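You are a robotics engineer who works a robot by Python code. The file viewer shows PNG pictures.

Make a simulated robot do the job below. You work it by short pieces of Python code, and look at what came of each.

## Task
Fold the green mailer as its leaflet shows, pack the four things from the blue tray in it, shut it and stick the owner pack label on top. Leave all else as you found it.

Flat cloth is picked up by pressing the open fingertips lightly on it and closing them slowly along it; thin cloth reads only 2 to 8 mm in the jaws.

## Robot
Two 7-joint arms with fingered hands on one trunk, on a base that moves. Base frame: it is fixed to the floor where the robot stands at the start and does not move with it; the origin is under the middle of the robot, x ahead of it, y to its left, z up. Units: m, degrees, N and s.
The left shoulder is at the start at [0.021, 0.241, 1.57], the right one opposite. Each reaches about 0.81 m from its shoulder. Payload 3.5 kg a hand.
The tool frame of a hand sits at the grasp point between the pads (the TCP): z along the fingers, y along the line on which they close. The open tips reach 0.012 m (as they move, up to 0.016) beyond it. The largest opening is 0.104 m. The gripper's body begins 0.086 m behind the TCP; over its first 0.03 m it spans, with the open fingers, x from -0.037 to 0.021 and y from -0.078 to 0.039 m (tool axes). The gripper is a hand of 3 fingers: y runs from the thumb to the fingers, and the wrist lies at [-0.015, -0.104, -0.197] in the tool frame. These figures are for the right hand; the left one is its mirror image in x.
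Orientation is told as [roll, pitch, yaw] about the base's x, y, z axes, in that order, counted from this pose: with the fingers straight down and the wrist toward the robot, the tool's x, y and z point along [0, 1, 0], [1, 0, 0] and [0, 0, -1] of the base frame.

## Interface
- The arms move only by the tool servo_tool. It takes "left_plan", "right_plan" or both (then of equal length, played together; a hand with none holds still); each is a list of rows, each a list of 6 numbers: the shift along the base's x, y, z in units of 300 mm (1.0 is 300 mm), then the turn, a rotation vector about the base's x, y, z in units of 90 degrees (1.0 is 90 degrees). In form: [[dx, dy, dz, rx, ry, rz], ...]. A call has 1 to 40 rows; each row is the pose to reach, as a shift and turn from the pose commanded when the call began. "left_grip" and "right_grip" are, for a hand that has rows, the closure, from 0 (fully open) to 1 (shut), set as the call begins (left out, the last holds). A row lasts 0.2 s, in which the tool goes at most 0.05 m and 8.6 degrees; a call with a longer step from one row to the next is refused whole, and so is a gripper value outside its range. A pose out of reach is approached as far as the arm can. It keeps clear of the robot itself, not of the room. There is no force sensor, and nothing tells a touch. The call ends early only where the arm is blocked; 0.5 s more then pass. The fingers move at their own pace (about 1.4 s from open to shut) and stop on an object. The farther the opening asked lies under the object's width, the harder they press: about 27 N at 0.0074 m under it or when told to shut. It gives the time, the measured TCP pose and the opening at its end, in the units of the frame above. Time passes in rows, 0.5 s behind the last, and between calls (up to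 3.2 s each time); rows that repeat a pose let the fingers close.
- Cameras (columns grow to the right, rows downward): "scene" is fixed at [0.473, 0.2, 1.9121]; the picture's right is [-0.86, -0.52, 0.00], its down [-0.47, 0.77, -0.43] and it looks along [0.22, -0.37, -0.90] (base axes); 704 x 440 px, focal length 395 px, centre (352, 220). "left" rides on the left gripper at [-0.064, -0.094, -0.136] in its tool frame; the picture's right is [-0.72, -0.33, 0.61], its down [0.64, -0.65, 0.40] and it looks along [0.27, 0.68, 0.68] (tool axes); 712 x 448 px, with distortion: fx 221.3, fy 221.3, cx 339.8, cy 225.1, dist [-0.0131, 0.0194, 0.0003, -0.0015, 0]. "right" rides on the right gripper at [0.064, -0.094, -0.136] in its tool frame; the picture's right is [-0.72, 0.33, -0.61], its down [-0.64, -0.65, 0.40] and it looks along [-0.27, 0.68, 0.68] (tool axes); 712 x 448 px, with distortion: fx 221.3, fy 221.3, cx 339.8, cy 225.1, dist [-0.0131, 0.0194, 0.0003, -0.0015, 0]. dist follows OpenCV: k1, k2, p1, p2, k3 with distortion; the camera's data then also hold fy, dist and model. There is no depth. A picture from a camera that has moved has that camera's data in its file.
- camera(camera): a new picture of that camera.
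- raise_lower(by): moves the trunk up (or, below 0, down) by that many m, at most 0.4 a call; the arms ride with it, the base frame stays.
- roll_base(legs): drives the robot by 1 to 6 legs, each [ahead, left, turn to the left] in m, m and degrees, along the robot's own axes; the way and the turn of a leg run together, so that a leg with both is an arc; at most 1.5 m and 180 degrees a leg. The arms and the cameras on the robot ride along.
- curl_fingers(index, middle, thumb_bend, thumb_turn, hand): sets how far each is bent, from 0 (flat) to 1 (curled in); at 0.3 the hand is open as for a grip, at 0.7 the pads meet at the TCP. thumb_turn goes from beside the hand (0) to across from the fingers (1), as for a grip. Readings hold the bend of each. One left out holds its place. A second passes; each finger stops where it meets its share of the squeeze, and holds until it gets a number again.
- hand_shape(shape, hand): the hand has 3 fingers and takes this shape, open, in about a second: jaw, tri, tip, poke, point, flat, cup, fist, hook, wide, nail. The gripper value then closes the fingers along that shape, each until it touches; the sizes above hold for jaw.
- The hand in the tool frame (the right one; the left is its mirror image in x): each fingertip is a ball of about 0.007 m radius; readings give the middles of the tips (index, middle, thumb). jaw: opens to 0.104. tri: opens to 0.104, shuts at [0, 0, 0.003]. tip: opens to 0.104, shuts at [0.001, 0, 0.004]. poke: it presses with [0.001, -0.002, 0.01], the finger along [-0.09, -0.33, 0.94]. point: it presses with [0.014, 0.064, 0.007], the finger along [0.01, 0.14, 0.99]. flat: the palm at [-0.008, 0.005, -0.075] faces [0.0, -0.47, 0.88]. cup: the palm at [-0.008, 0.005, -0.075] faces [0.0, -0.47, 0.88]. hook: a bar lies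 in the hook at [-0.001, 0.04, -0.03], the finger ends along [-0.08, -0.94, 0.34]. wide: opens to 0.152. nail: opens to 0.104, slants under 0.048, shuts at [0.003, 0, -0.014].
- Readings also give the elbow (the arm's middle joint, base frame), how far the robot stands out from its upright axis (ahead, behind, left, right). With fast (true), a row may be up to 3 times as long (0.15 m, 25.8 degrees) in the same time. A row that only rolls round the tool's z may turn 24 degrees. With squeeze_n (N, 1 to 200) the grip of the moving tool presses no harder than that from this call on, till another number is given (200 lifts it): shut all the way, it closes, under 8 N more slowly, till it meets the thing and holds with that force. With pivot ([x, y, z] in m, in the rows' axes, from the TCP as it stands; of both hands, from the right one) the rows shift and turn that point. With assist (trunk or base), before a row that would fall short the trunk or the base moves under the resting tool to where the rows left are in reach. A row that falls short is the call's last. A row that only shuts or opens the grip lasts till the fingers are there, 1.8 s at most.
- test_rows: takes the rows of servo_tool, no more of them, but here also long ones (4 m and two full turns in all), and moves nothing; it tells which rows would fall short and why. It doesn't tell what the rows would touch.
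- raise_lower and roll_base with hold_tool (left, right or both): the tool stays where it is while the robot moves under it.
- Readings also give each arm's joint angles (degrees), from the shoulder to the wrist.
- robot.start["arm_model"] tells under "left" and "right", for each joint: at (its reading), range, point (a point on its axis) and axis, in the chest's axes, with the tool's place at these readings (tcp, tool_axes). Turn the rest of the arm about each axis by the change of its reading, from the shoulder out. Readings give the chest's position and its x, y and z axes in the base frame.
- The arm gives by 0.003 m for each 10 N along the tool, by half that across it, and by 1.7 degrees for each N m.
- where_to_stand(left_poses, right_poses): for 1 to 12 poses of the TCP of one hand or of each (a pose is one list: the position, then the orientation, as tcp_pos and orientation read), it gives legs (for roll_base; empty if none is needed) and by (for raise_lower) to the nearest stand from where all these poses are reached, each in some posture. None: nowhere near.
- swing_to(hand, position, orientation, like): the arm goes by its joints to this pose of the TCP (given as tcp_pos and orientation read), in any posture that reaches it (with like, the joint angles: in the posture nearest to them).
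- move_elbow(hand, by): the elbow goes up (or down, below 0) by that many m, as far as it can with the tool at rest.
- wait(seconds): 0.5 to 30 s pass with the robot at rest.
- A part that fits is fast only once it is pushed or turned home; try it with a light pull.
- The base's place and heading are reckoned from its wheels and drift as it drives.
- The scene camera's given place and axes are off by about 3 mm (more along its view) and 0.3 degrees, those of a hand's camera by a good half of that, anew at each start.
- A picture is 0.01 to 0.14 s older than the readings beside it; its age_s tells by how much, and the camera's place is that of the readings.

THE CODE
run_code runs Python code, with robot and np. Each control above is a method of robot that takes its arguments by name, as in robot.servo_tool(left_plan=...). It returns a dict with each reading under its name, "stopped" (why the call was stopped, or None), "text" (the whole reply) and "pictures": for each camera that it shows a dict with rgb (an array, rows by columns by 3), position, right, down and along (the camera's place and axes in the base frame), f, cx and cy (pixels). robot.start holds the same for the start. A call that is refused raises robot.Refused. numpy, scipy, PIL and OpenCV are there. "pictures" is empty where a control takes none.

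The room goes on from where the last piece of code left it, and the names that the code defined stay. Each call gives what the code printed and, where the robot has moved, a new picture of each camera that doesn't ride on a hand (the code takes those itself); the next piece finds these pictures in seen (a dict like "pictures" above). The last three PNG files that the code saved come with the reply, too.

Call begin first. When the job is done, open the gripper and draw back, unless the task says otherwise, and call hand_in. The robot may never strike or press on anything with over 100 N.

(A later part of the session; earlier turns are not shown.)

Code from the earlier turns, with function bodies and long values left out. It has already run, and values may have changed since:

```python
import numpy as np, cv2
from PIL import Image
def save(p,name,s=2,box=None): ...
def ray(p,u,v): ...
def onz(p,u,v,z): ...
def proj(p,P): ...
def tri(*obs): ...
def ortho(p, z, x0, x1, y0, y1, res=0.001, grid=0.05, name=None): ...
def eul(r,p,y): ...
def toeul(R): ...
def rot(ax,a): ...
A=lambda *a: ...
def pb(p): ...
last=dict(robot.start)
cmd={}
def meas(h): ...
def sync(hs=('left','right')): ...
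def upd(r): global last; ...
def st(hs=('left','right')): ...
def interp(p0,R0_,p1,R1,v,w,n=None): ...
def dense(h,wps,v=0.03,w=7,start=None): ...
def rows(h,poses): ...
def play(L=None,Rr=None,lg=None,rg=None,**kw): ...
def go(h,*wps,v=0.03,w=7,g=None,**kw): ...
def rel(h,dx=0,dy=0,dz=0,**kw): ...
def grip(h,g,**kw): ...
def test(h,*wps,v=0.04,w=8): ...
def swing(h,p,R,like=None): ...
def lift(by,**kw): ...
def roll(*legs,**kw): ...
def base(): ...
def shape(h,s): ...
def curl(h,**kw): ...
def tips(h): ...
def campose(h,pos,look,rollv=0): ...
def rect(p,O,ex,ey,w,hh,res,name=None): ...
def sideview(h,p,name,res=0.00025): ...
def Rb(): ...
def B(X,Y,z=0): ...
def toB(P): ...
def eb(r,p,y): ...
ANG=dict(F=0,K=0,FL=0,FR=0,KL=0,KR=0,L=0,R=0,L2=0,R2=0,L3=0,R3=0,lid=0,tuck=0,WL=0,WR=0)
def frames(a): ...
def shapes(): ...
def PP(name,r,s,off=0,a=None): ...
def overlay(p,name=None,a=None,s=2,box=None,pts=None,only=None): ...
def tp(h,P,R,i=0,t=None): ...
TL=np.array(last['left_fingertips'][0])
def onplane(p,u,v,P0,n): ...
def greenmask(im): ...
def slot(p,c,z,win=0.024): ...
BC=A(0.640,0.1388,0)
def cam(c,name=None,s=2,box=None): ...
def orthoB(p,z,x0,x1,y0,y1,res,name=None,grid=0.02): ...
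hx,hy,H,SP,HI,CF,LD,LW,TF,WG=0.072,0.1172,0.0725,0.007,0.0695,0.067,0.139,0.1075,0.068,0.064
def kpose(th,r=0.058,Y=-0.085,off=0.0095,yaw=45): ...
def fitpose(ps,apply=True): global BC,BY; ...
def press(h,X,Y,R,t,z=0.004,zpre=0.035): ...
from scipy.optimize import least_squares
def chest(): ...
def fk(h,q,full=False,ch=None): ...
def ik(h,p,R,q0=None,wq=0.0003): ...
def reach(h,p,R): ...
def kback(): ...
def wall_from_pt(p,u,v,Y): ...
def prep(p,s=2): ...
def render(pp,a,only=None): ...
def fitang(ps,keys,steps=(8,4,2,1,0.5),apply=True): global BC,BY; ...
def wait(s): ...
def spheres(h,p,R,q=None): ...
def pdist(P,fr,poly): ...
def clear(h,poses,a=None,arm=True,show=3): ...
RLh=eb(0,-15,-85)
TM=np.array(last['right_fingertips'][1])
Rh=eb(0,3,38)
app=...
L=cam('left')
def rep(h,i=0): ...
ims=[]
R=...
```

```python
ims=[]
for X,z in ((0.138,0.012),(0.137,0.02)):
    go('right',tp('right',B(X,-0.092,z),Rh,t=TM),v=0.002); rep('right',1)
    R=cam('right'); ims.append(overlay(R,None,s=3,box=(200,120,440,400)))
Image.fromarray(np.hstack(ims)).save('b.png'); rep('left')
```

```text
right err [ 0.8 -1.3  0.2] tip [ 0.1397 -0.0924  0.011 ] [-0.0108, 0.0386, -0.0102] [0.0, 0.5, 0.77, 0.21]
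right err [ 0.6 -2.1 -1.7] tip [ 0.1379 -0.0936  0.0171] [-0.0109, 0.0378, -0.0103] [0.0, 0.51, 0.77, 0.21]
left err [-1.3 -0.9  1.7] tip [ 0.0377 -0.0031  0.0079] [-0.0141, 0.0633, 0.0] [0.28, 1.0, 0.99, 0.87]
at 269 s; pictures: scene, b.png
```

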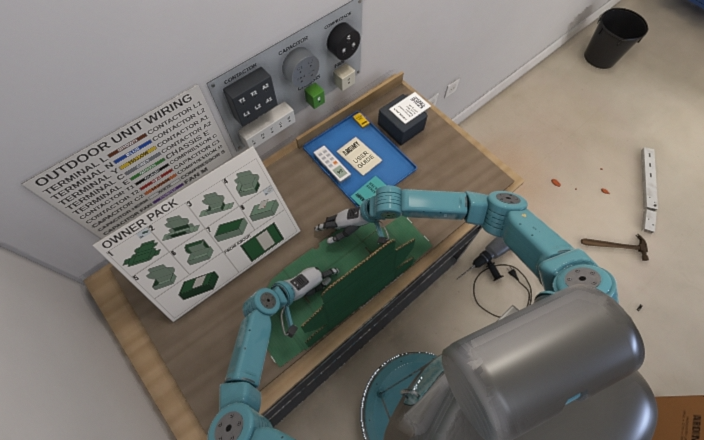

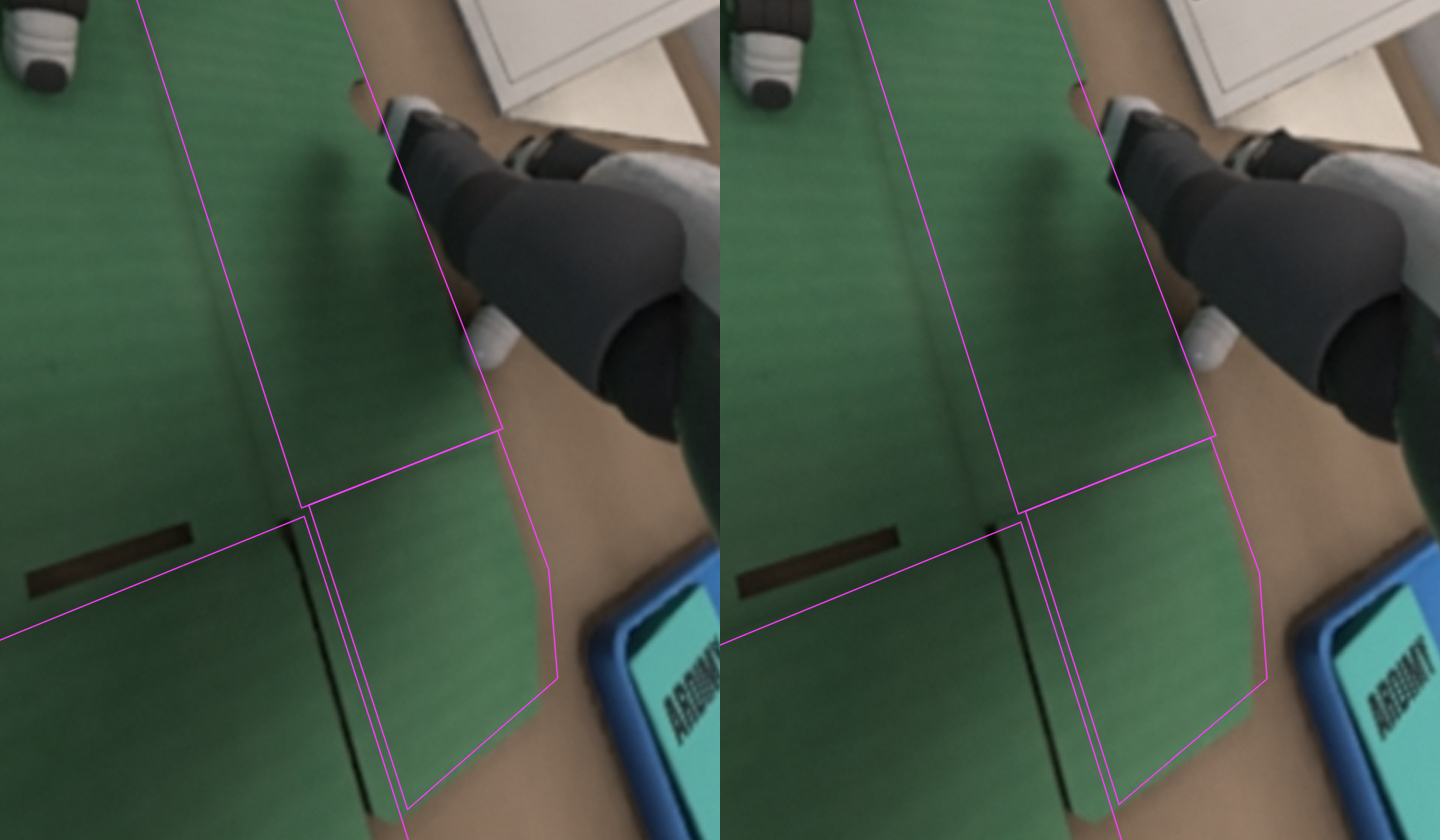

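```python
S=cam('scene'); L=cam('left'); R=cam('right'); fitpose([L,R,S]); ANG['F']=7; fitang([S,L,R],['F','K'])
overlay(R,'b.png'); overlay(L,'a.png'); rep('right',1); print(toB(PP('F',H,-0.09)))
```

```text
slot [0.038  0.1115] off [-2.8  0.8]
  slot [-0.038   0.1115] off [-1.1  4.5]
  slot [ 0.038  -0.1115] off [-9.7  2. ]
pose [0.6294 0.1388] -2.3
{'F': 7.5, 'K': 95.0} [0.6294 0.1388 0.    ] -2.3
right err [ 0.6 -2.1 -1.7] tip [ 0.1471 -0.0913  0.0171] [-0.0109, 0.0378, -0.0103] [0.0, 0.51, 0.77, 0.21]
[ 0.14387975 -0.09        0.01096315]
at 269 s; pictures: b.png, a.png
```

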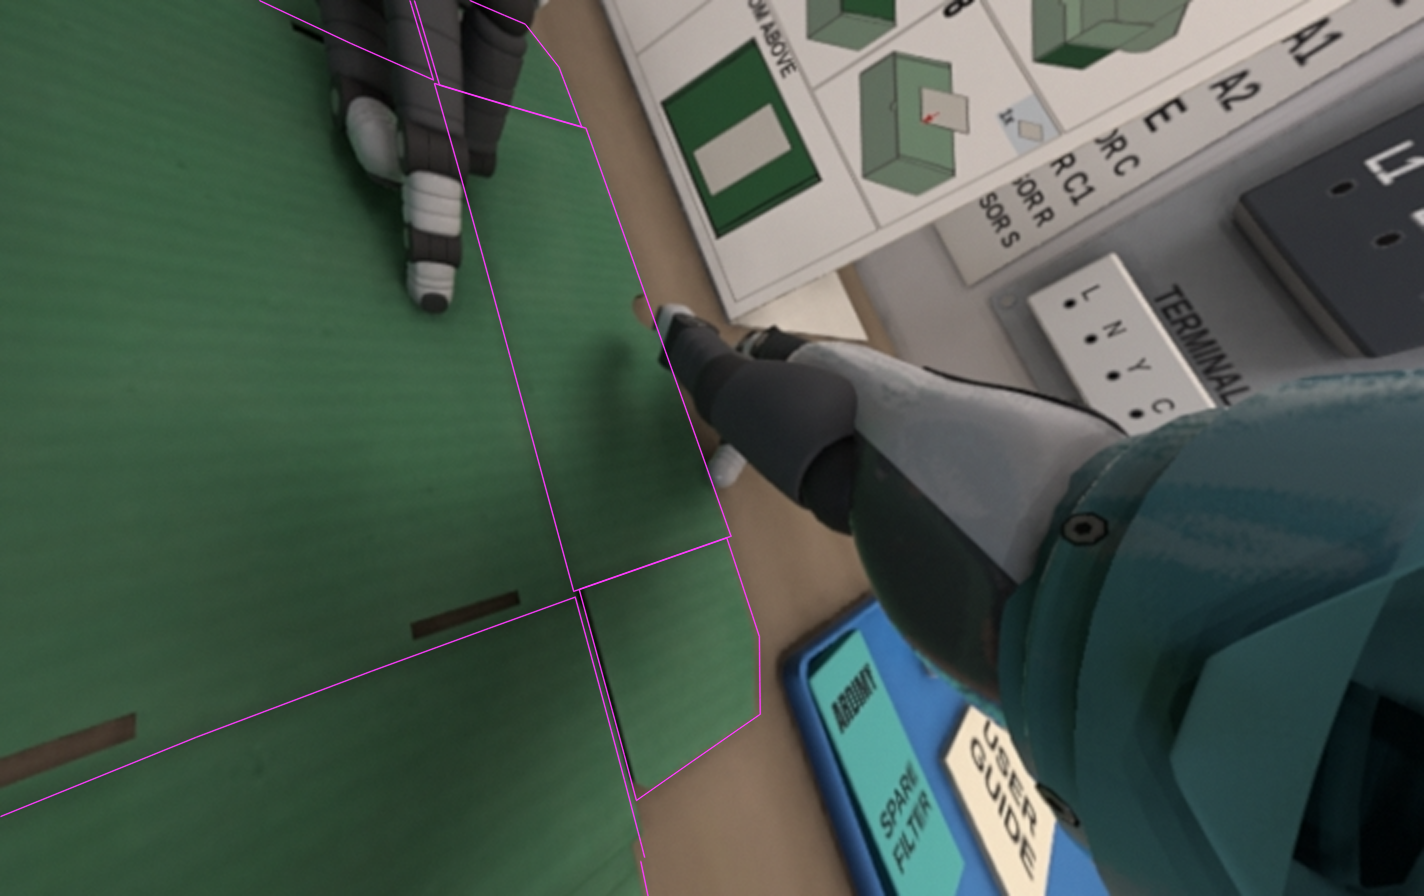

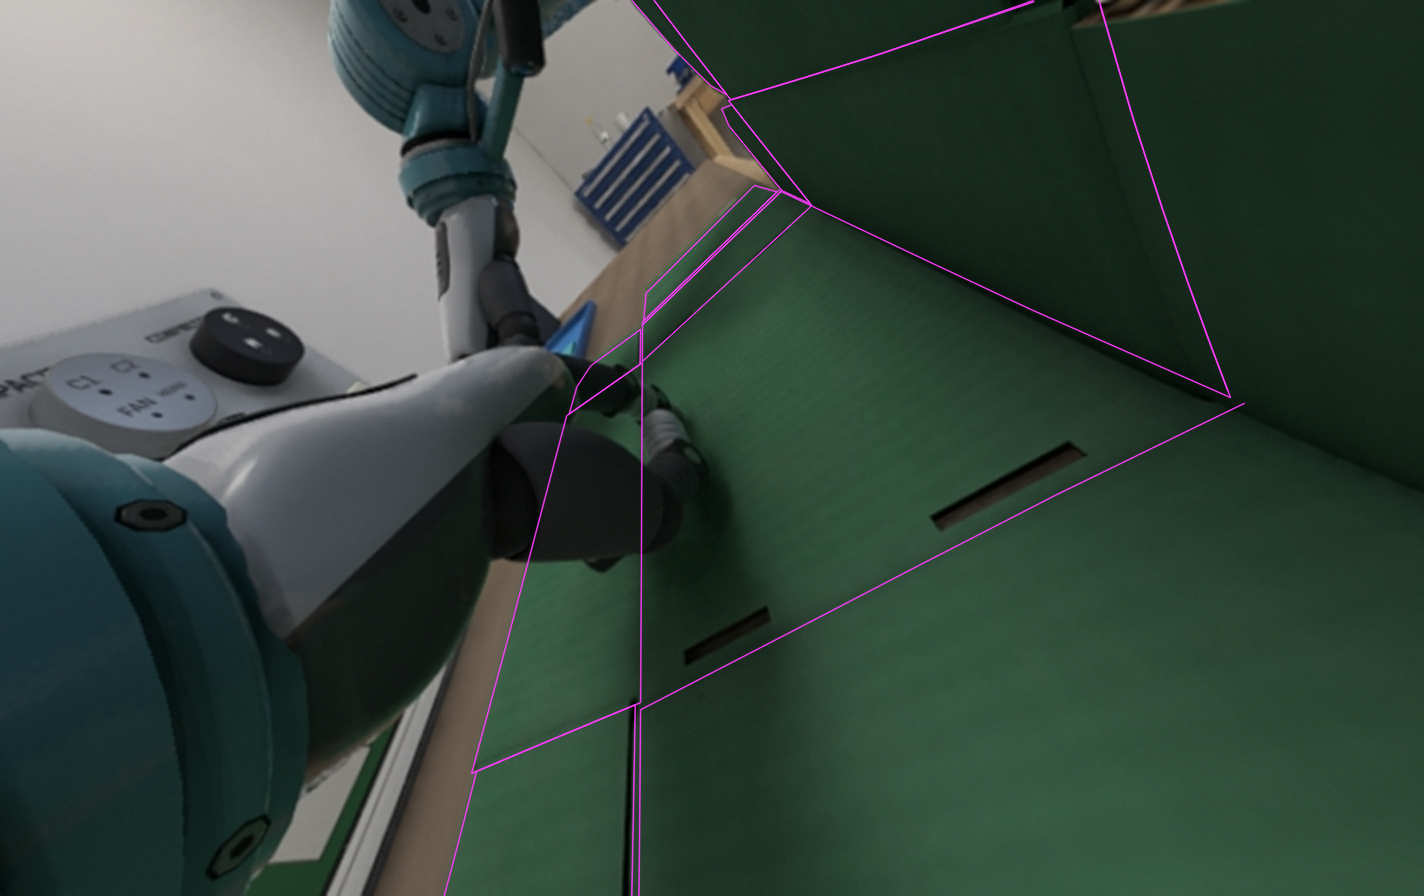

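```python
seat=cmd['right'][0]+cmd['right'][1]@TM-PP('F',H,-0.091)
print(Rb().T@seat)
Rh0=cmd['right'][1]
path=[tp('right',PP('F',H-0.001*min(1,(t-7.5)/8),-0.091,0,{'F':t})+seat,Rh0,t=TM) for t in np.arange(10,33,2.0)]
clear('right',path[-1:])
go('right',*path,v=0.004); rep('right',1); rep('left')
S=cam('scene'); L=cam('left'); R=cam('right'); fitpose([L,R,S]); ANG['F']=26; fitang([S,L,R],['F','K'])
overlay(R,'b.png'); overlay(L,'a.png');
```

```text
[0.00226946 0.00125459 0.00903685]
right reach 0.444 [(('cam', 'WR'), 0.023, 0), (('cam', 'lid'), 0.023, 0), (('cam', 'tuck'), 0.032, 0)] [ 58.  32. -61.  92.  50. -63.  14.]
right err [ 0.3 -1.6 -2.4] tip [ 0.1368 -0.0903  0.0433] [-0.0113, 0.0392, -0.0088] [0.0, 0.5, 0.77, 0.21]
left err [-0.8 -0.7  4.7] tip [ 0.0444 -0.0041  0.0118] [-0.0139, 0.0635, -0.0006] [0.29, 1.0, 0.99, 0.87]
  slot [0.038  0.1115] off [ 1.1 -3.1]
  slot [-0.038   0.1115] off [-0.1  0.3]
  slot [ 0.038  -0.1115] off [-3.1  0.5]
  slot [-0.038  -0.1115] off [0.8 1.4]
pose [0.6291 0.1385] -2.88
{'F': 58.0, 'K': 93.0} [0.6291 0.1385 0.    ] -2.88
at 271 s; pictures: scene, b.png, a.png
```

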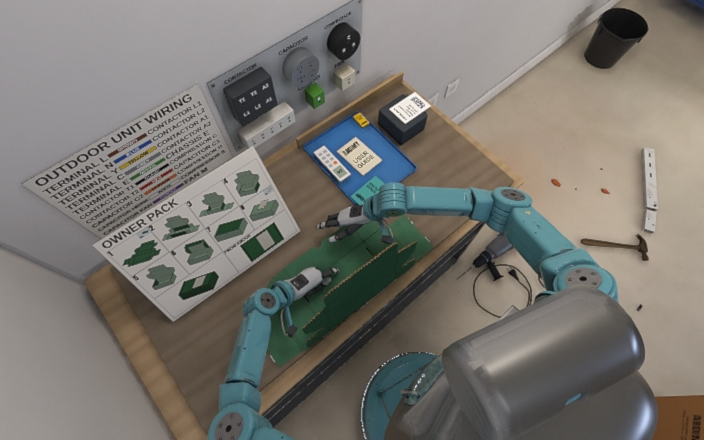

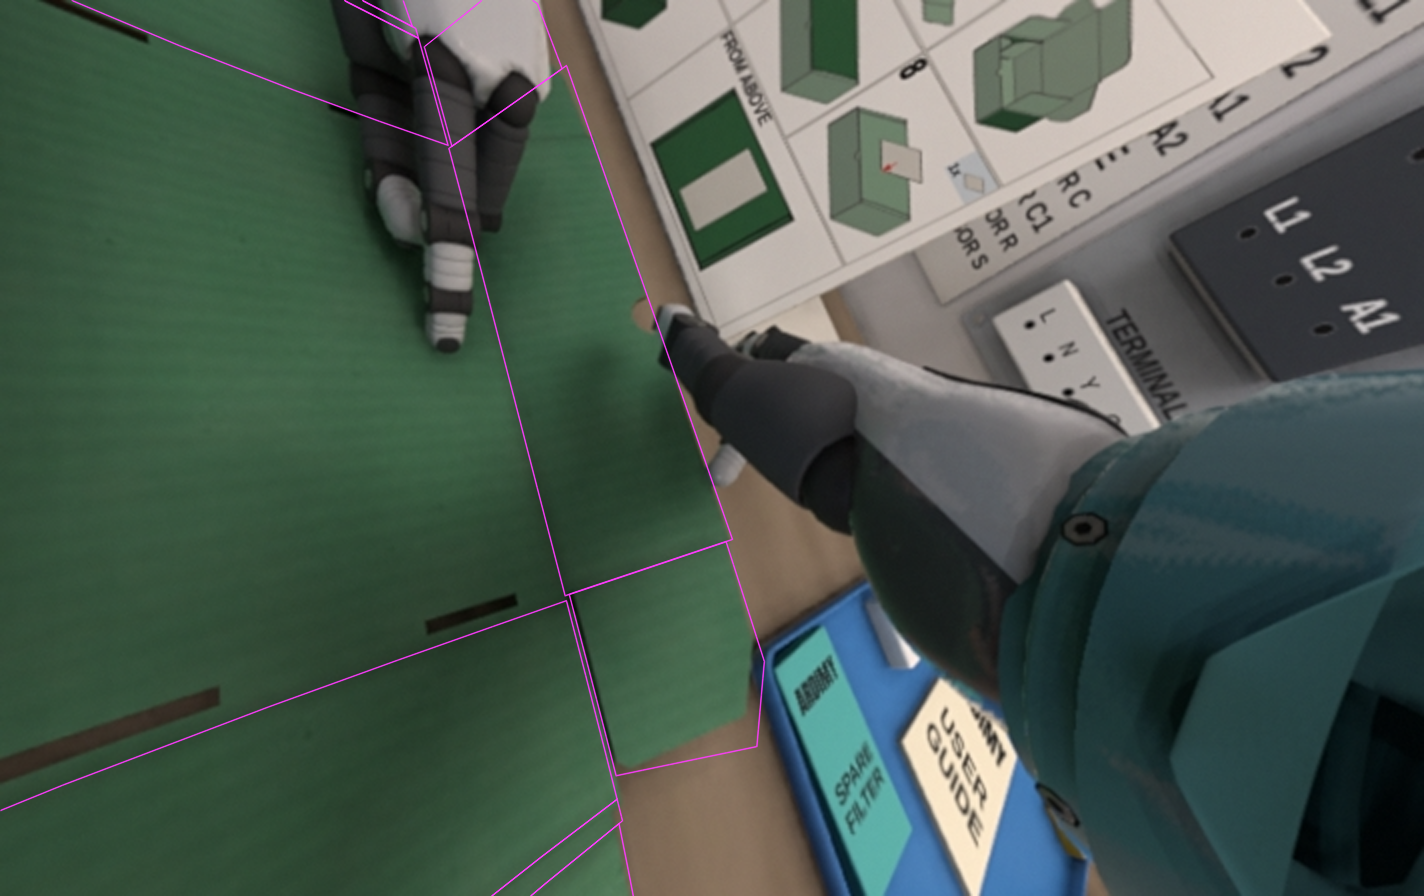

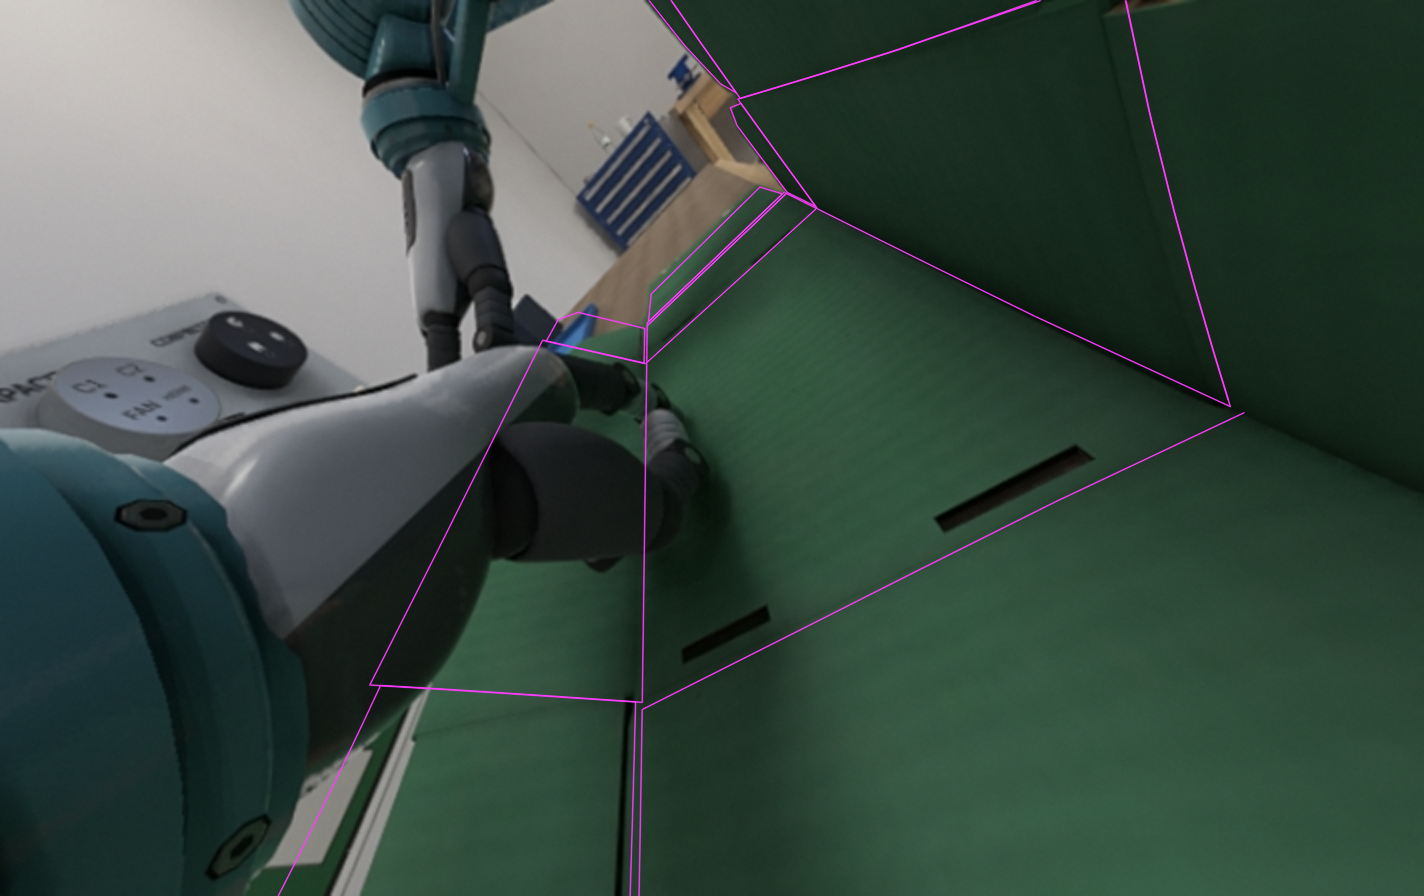

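```python
path=[tp('right',PP('F',H-0.001,-0.091,0,{'F':t})+seat-A(0,0,0.001),rot('z',(t-32)*0.5)@Rh0,t=TM) for t in np.arange(34,49,2.0)]
clear('right',path[-1:])
go('right',*path,v=0.004); rep('right',1); rep('left')
wait(90); rep('right',1); rep('left')
S=cam('scene'); L=cam('left'); R=cam('right'); fitpose([L,R,S]); ANG['F']=45; ANG['K']=95
overlay(R,'b.png'); overlay(L,'a.png');
```

```text
right reach 0.437 [(('cam', 'WR'), 0.021, 0), (('cam', 'lid'), 0.029, 0), (('cam', 'tuck'), 0.034, 0)] [ 59.  34. -61.  94.  57. -63.   5.]
right err [ 1.6 -1.2 -1.7] tip [ 0.1253 -0.0899  0.0583] [-0.0113, 0.0392, -0.0088] [0.0, 0.5, 0.77, 0.21]
left err [-2.1 -1.3  2.5] tip [ 0.0432 -0.0033  0.0079] [-0.0141, 0.0623, 0.0006] [0.28, 1.0, 0.99, 0.87]
right err [ 0.4 -0.7 -2.5] tip [ 0.1219 -0.089   0.0588] [-0.0096, 0.0379, -0.0101] [0.0, 0.51, 0.77, 0.21]
left err [-0.4 -1.7  2.9] tip [ 0.0451 -0.004   0.0091] [-0.0144, 0.0628, 0.0] [0.29, 1.0, 0.99, 0.87]
  slot [0.038  0.1115] off [-2.7 -1.7]
  slot [-0.038   0.1115] off [-1.6  0.7]
  slot [-0.038   0.1115] off [1.3 0.5]
  slot [ 0.038  -0.1115] off [-5.9  0.4]
  slot [-0.038  -0.1115] off [-3.4  2.1]
pose [0.6262 0.1388] -3.9
at 363 s; pictures: scene, b.png, a.png
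```

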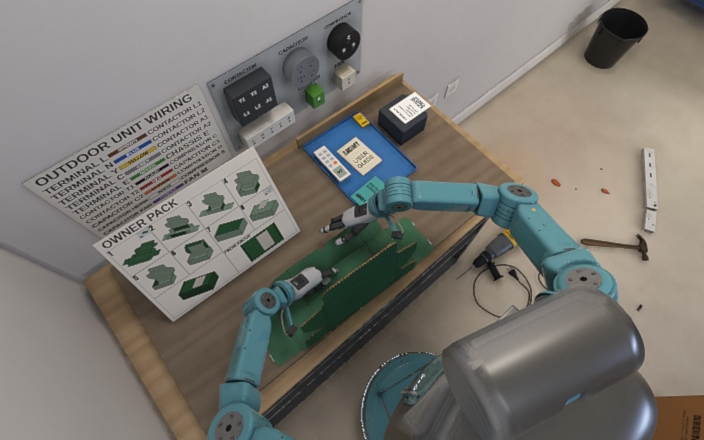

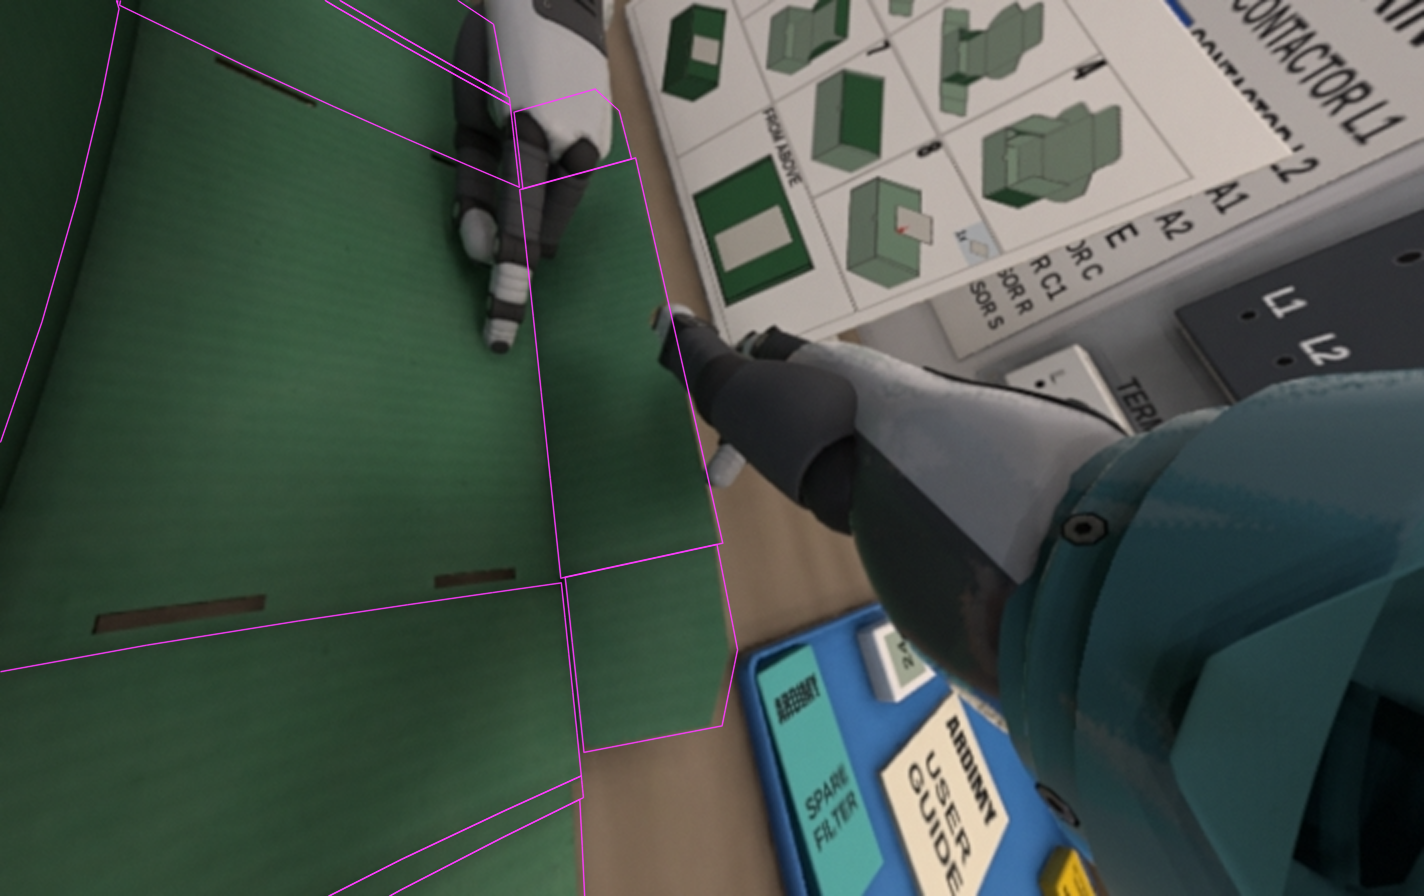

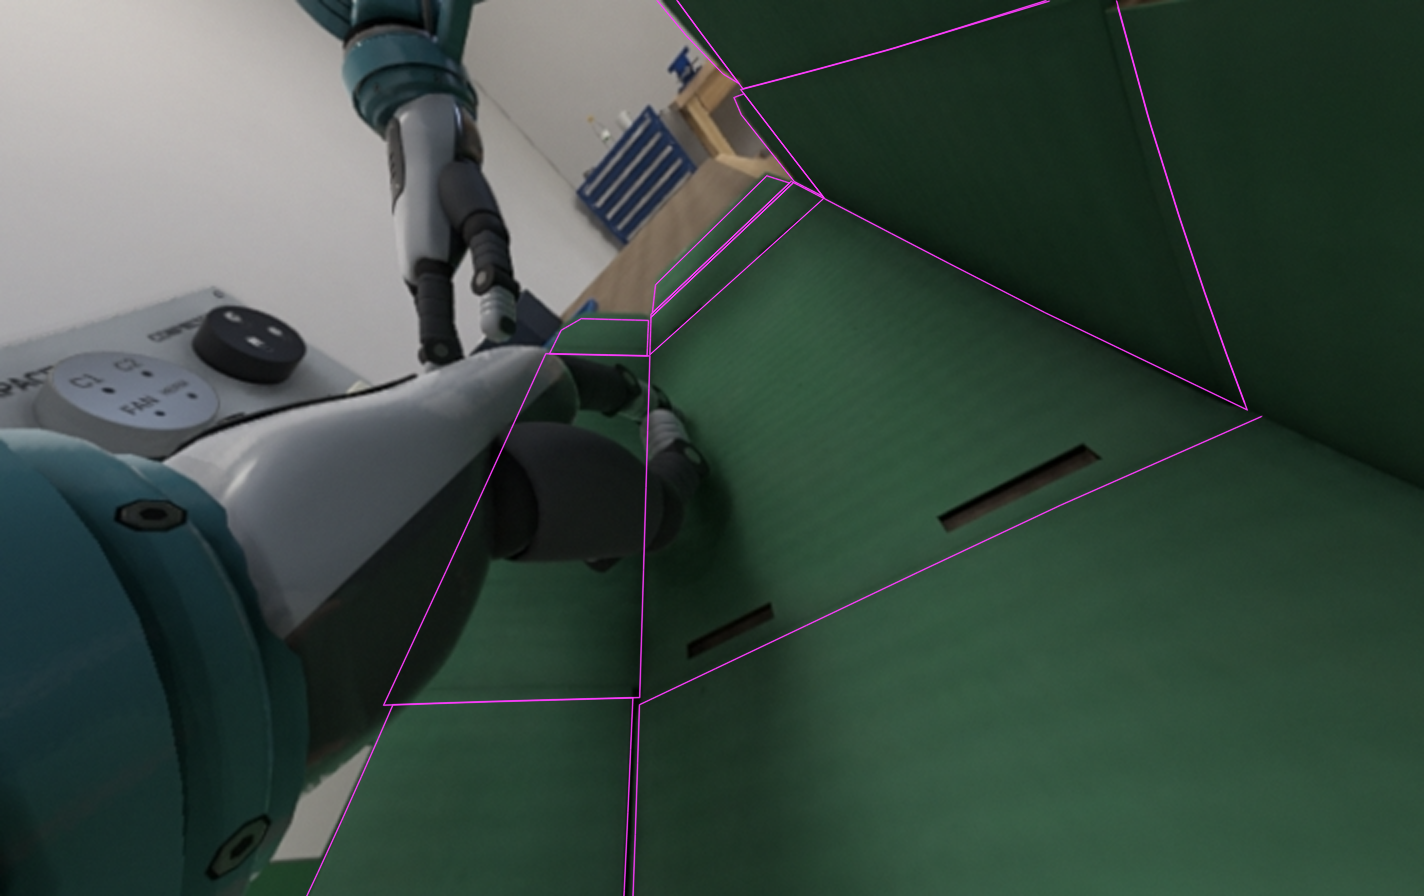

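```python
Rc=cmd['right'][1]
go('right',tp('right',B(0.145,-0.09,0.04),Rc,t=TM),tp('right',B(0.16,-0.095,0.04),Rc,t=TM),v=0.005)
go('right',tp('right',B(0.16,-0.11,0.09),Rc,t=TM),tp('right',B(0.13,-0.14,0.14),eb(0,0,75),t=TM),v=0.02)
shape('right','point'); TR=np.array(last['right_fingertips'][0]); print(last['right_fingertips'])
rel('left',dx=0.025,v=0.005); rep('left')
BC=BC+A(0.022,0,0)
rel('left',dz=0.02,v=0.01)
ANG['F']=35
S=cam('scene'); L=cam('left'); R=cam('right'); fitpose([L,R,S]); fitang([S,R],['K'])
overlay(R,'b.png'); overlay(L,'a.png'); st()
```

```text
[[0.0143, 0.0677, -0.002], [-0.0092, -0.0086, -0.0517], [0.0184, 0.0342, -0.0281]]
left err [-2.3 -1.6  2.5] tip [ 0.0713 -0.0013  0.0088] [-0.0136, 0.0627, -0.0001] [0.28, 1.0, 0.99, 0.87]
  slot [0.038  0.1115] off [-17.8   0.4]
  slot [-0.038   0.1115] off [-16.8   0.8]
  slot [ 0.038  -0.1115] off [-18.6   2.6]
  slot [-0.038  -0.1115] off [-17.6   2.9]
  slot [ 0.038  -0.1115] off [-19.   -1.9]
pose [0.6304 0.1399] -4.29
{'K': 95.0} [0.6304 0.1399 0.    ] -4.29
left pos [0.7079 0.1963 0.8412] rpy [ -0.2 -14.9 -85.4] err mm [-1.   0.9  0.9] deg 0.3 w 0.0962 J [70.4, 29.1, -86.4, 68.2, 123.9, -44.0, -73.7] elb [0.49 0.5  1.09]
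right pos [ 0.7267 -0.0415  0.9594] rpy [ 0.1 -0.3 71.1] err mm [ 2.7 -0.2 -0.2] deg 0.3 w 0.0001 J [66.7, 40.2, -53.5, 84.3, 88.1, -72.6, -38.3] elb [ 0.46 -0.28  1.11]
at 371 s; pictures: scene, b.png, a.png
```

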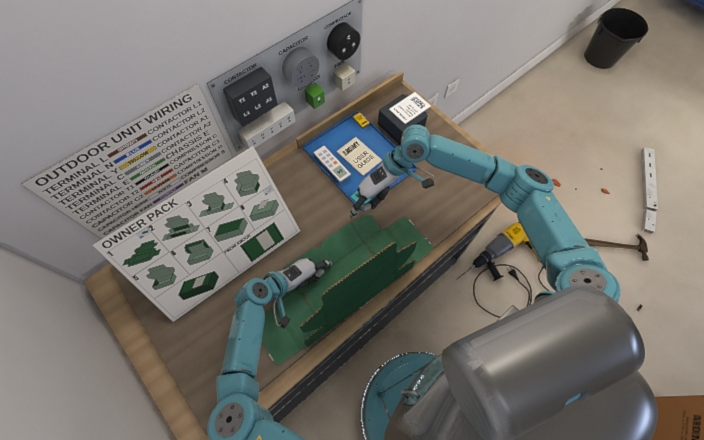

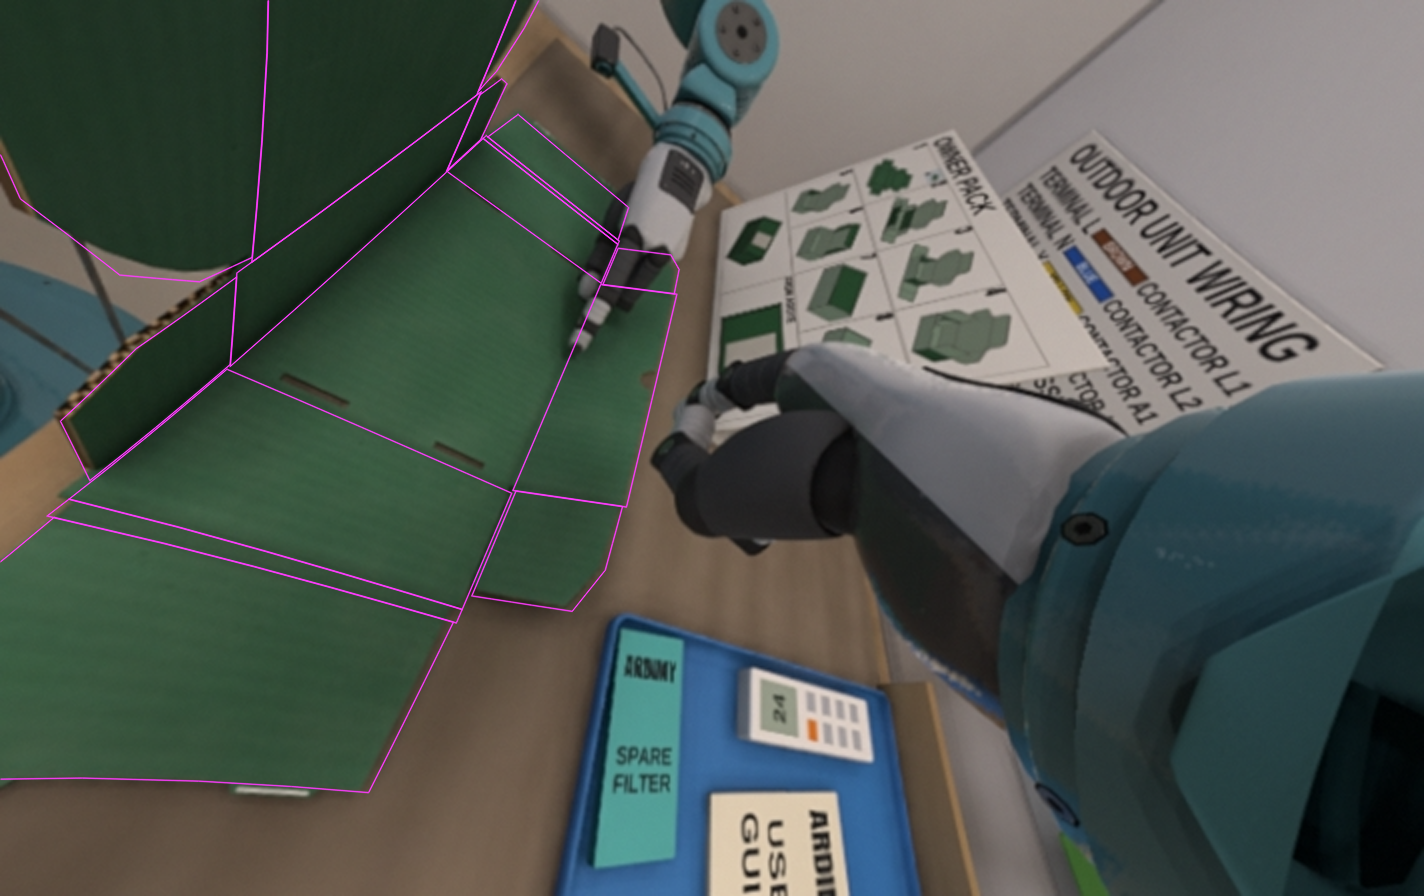

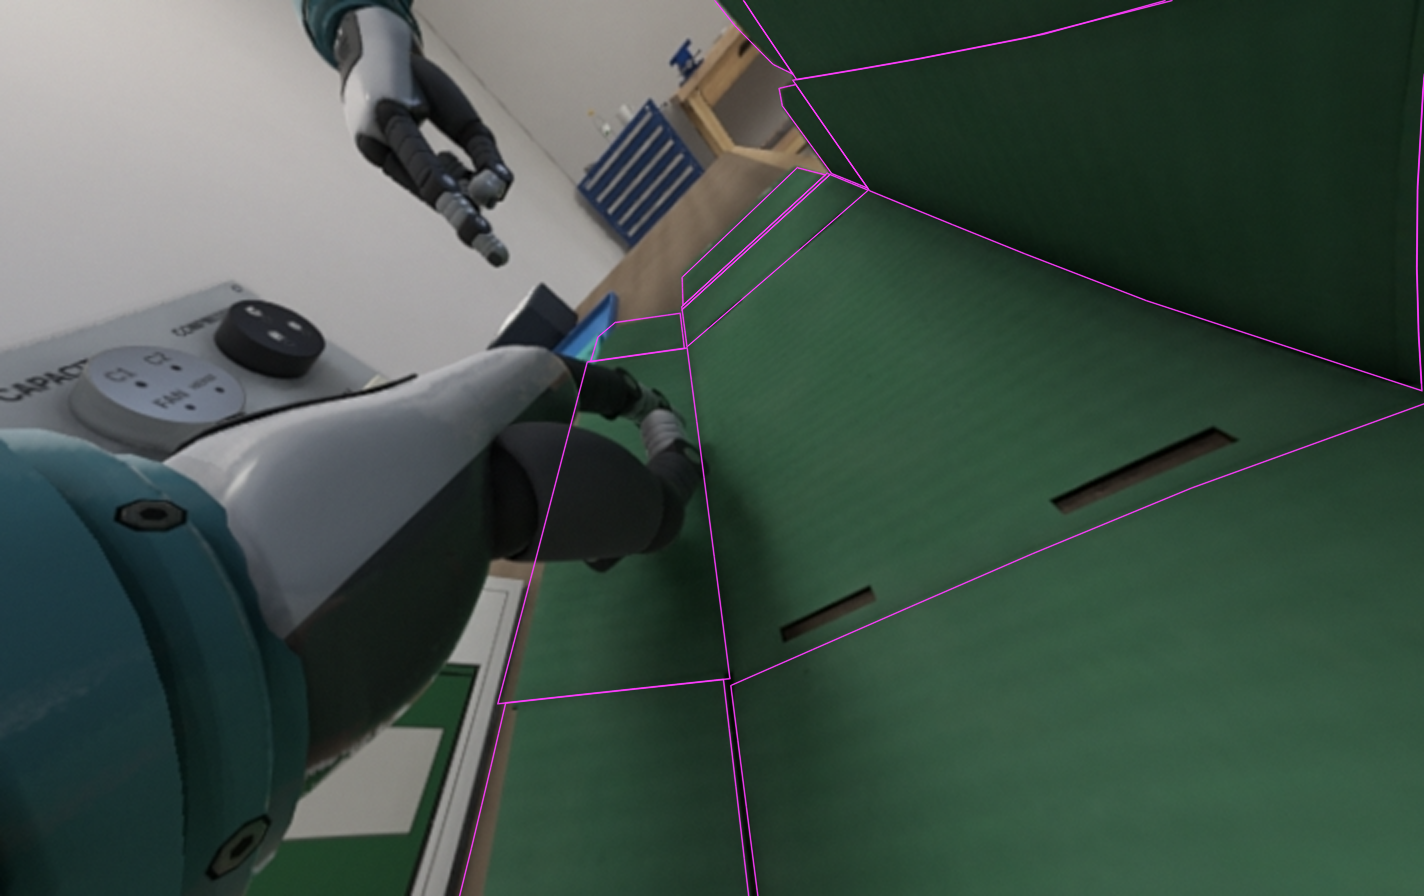

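```python
ANG['F']=36
RLh=eb(0,-15,-85)
clear('left',[tp('left',B(0.0,0.027,0.003),RLh,t=TL)],a={'F':105},show=4)
go('left',tp('left',B(0.04,0.02,0.035),RLh,t=TL))
press('left',0.0,0.027,RLh,TL,0.002)
RF=eb(0,0,85)
def fpose(th,Y=0.024):
    e=toB(PP('F',H,Y,0,{'F':th})); z=e[2]-np.interp(th,[36,70,90],[0.016,0.014,0.013])
    if th<90: X=e[0]+0.009
    else: X=hx+(z-0.0015)/np.tan(np.radians(th))+0.009/np.sin(np.radians(th))
    return tp('right',B(X,Y,z),RF,t=TR)
app=[tp('right',B(0.15,-0.02,0.11),RF,t=TR),tp('right',B(0.152,0.024,0.06),RF,t=TR),tp('right',B(0.150,0.024,0.028),RF,t=TR)]
ths=list(range(36,109,4)); path=[fpose(t) for t in ths]
clear('right',app); clear('right',path,a=[{'F':t} for t in ths]); print(test('right',*app,*path))
```

```text
left reach 0.473 [(('palm2', 'F'), 0.02, 0), (('palm2', 'FL'), 0.021, 0), (('knuck', 'F'), 0.022, 0), (('palm', 'FL'), 0.024, 0)] [ 66.  39. -88.  83. 122. -40. -75.]
left pos [0.6458 0.225  0.8221] rpy [ -0.1 -15.3 -89.1] err mm [ 0.6 -0.7  2.8] deg 0.4 w 0.0001 J [66.6, 39.2, -88.6, 82.7, 123.2, -40.2, -75.9] elb [0.47 0.55 1.09]
[[ 0.0007  0.0233  0.0087]
 [ 0.017   0.1094  0.0455]
 [-0.008   0.0621  0.0247]]
right reach 0.569 [(('fore', 'WR'), 0.048, 2), (('knuck', 'F'), 0.055, 2), (('palm2', 'F'), 0.064, 2)] [ 71.   7. -59.  37.  87. -66. -66.]
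right reach 0.559 [(('cam', 'WR'), 0.032, 18), (('cam', 'lid'), 0.04, 18), (('cam', 'tuck'), 0.044, 18)] [ 63.  24. -61.  81.  79. -66. -38.]
every row is in reach
right fingertips at the last pose, as now bent (base frame): [[0.708, -0.067, 0.885], [0.698, -0.139, 0.942], [0.69, -0.093, 0.912]]
at 374 s; pictures: scene
```

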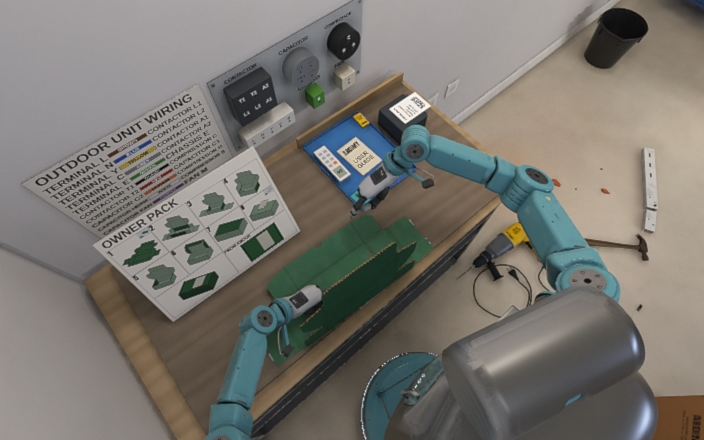

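```python
app=[tp('right',B(0.14,-0.02,0.11),RF,t=TR),tp('right',B(0.146,0.024,0.06),RF,t=TR),tp('right',B(0.146,0.024,0.032),RF,t=TR)]
def fpose(th,Y=0.024):
    e=toB(PP('F',H,Y,0,{'F':th})); z=e[2]-np.interp(th,[36,70,90],[0.012,0.011,0.012])
    if th<90: X=e[0]+0.009
    else: X=hx+(z-0.0015)/np.tan(np.radians(th))+0.009/np.sin(np.radians(th))
    return tp('right',B(X,Y,z),RF,t=TR)
go('right',*app,v=0.02); rep('right')
go('right',*[fpose(t) for t in range(36,73,3)],v=0.005); rep('right'); rep('left')
ANG['F']=70
L=cam('left'); R=cam('right'); fitpose([L,R]); overlay(R,'b.png'); overlay(L,'a.png');
```

```text
right err [0.2 0.5 0.2] tip [0.1459 0.0192 0.0303] [0.0139, 0.0624, 0.0] [0.29, 1.0, 0.98, 0.87]
right err [ 2.3 -1.5  1.6] tip [0.1066 0.0189 0.0598] [0.0138, 0.0641, -0.0004] [0.28, 1.0, 0.98, 0.87]
left err [ 0.9 -1.7  3.8] tip [0.0006 0.0246 0.0086] [-0.014, 0.0616, 0.0002] [0.3, 1.0, 0.99, 0.87]
  slot [0.038  0.1115] off [-5.2  0.6]
  slot [-0.038   0.1115] off [-2.8  0.3]
  slot [ 0.038  -0.1115] off [-3.   1.8]
pose [0.6269 0.1407] -4.02
at 381 s; pictures: scene, b.png, a.png
```

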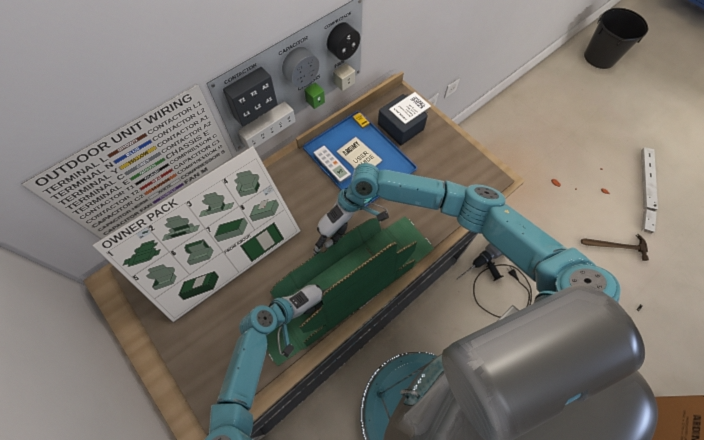

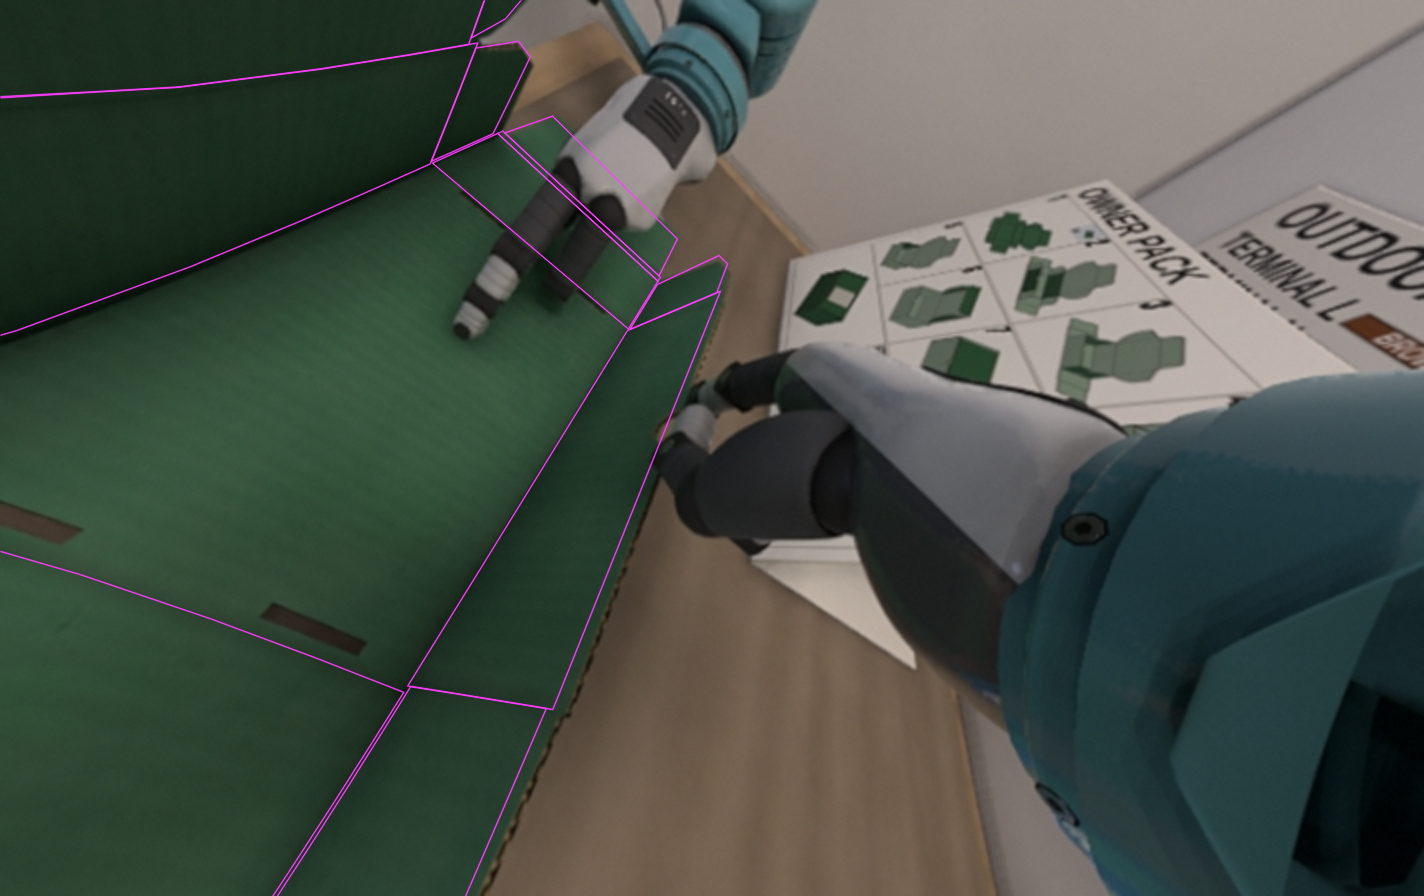

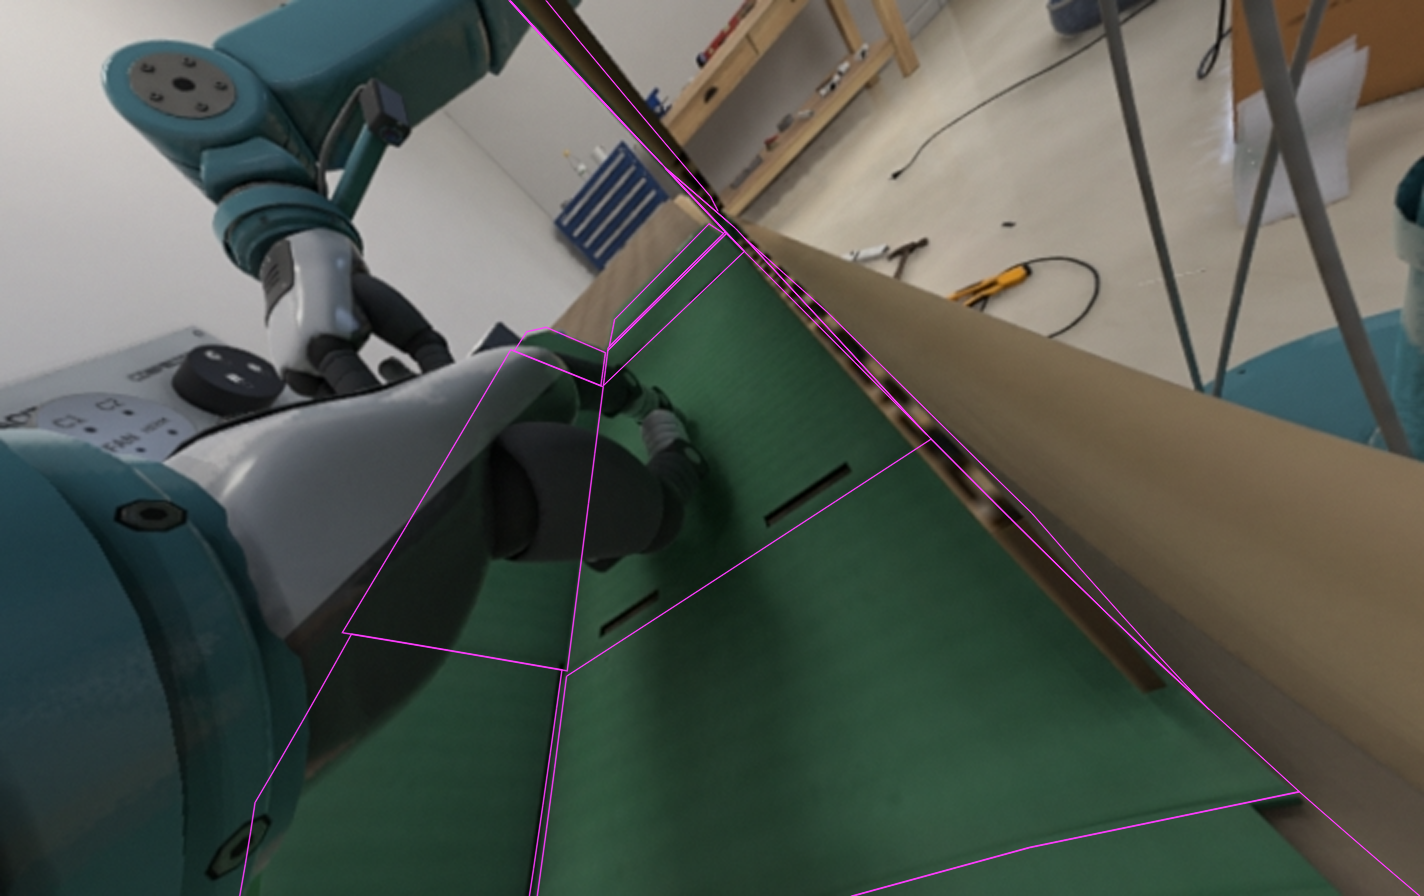

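```python
def angpx(p,k,u,v,a0=None,r=None,s=2):
    o,d=ray(p,u/s,v/s); r=r or shapes()[k][1][0]
    def f(t):
        O,e,h,n=frames({**ANG,k:t[0]})[k]; P=B(*(O+r*e)); hh=Rb()@h; c=np.cross(hh,d); return (P-o)@c/np.linalg.norm(c)*1000
    z=least_squares(f,[ANG[k] if a0 is None else a0]); return round(float(z.x[0]),1)
print(angpx(R,'F',562,712),angpx(R,'F',510,840))
go('right',*[fpose(t) for t in range(72,113,3)],v=0.005); rep('right'); rep('left')
ANG['F']=106
R=cam('right'); fitpose([cam('left'),R]); overlay(R,'a.png')
wait(80)
go('right',*[fpose(t) for t in range(108,74,-3)],v=0.005); 
go('right',tp('right',B(0.115,0.024,0.065),RF,t=TR),v=0.01); rep('right')
ANG['F']=88
R=cam('right'); S=cam('scene'); overlay(R,'b.png'); overlay(S,'c.png',s=4,box=(230,190,480,430));
```

```text
66.9 67.4
right err [ 1.3 -0.4  1.7] tip [0.0635 0.0187 0.057 ] [0.0125, 0.0629, 0.0002] [0.28, 1.0, 0.98, 0.87]
left err [ 1.1 -0.8  4. ] tip [0.0045 0.025  0.0088] [-0.014, 0.0616, 0.0002] [0.29, 1.0, 0.99, 0.87]
  slot [0.038  0.1115] off [ 0.5 -1. ]
  slot [-0.038   0.1115] off [ 0.8 -0.4]
  slot [ 0.038  -0.1115] off [-1.2  0.8]
  slot [-0.038  -0.1115] off [1. 1.]
pose [0.6272 0.1408] -4.25
right err [-0.4 -0.2 -0.6] tip [0.1149 0.0193 0.0616] [0.0133, 0.0633, 0.0006] [0.29, 1.0, 0.98, 0.87]
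at 468 s; pictures: scene, a.png, b.png, c.png
```

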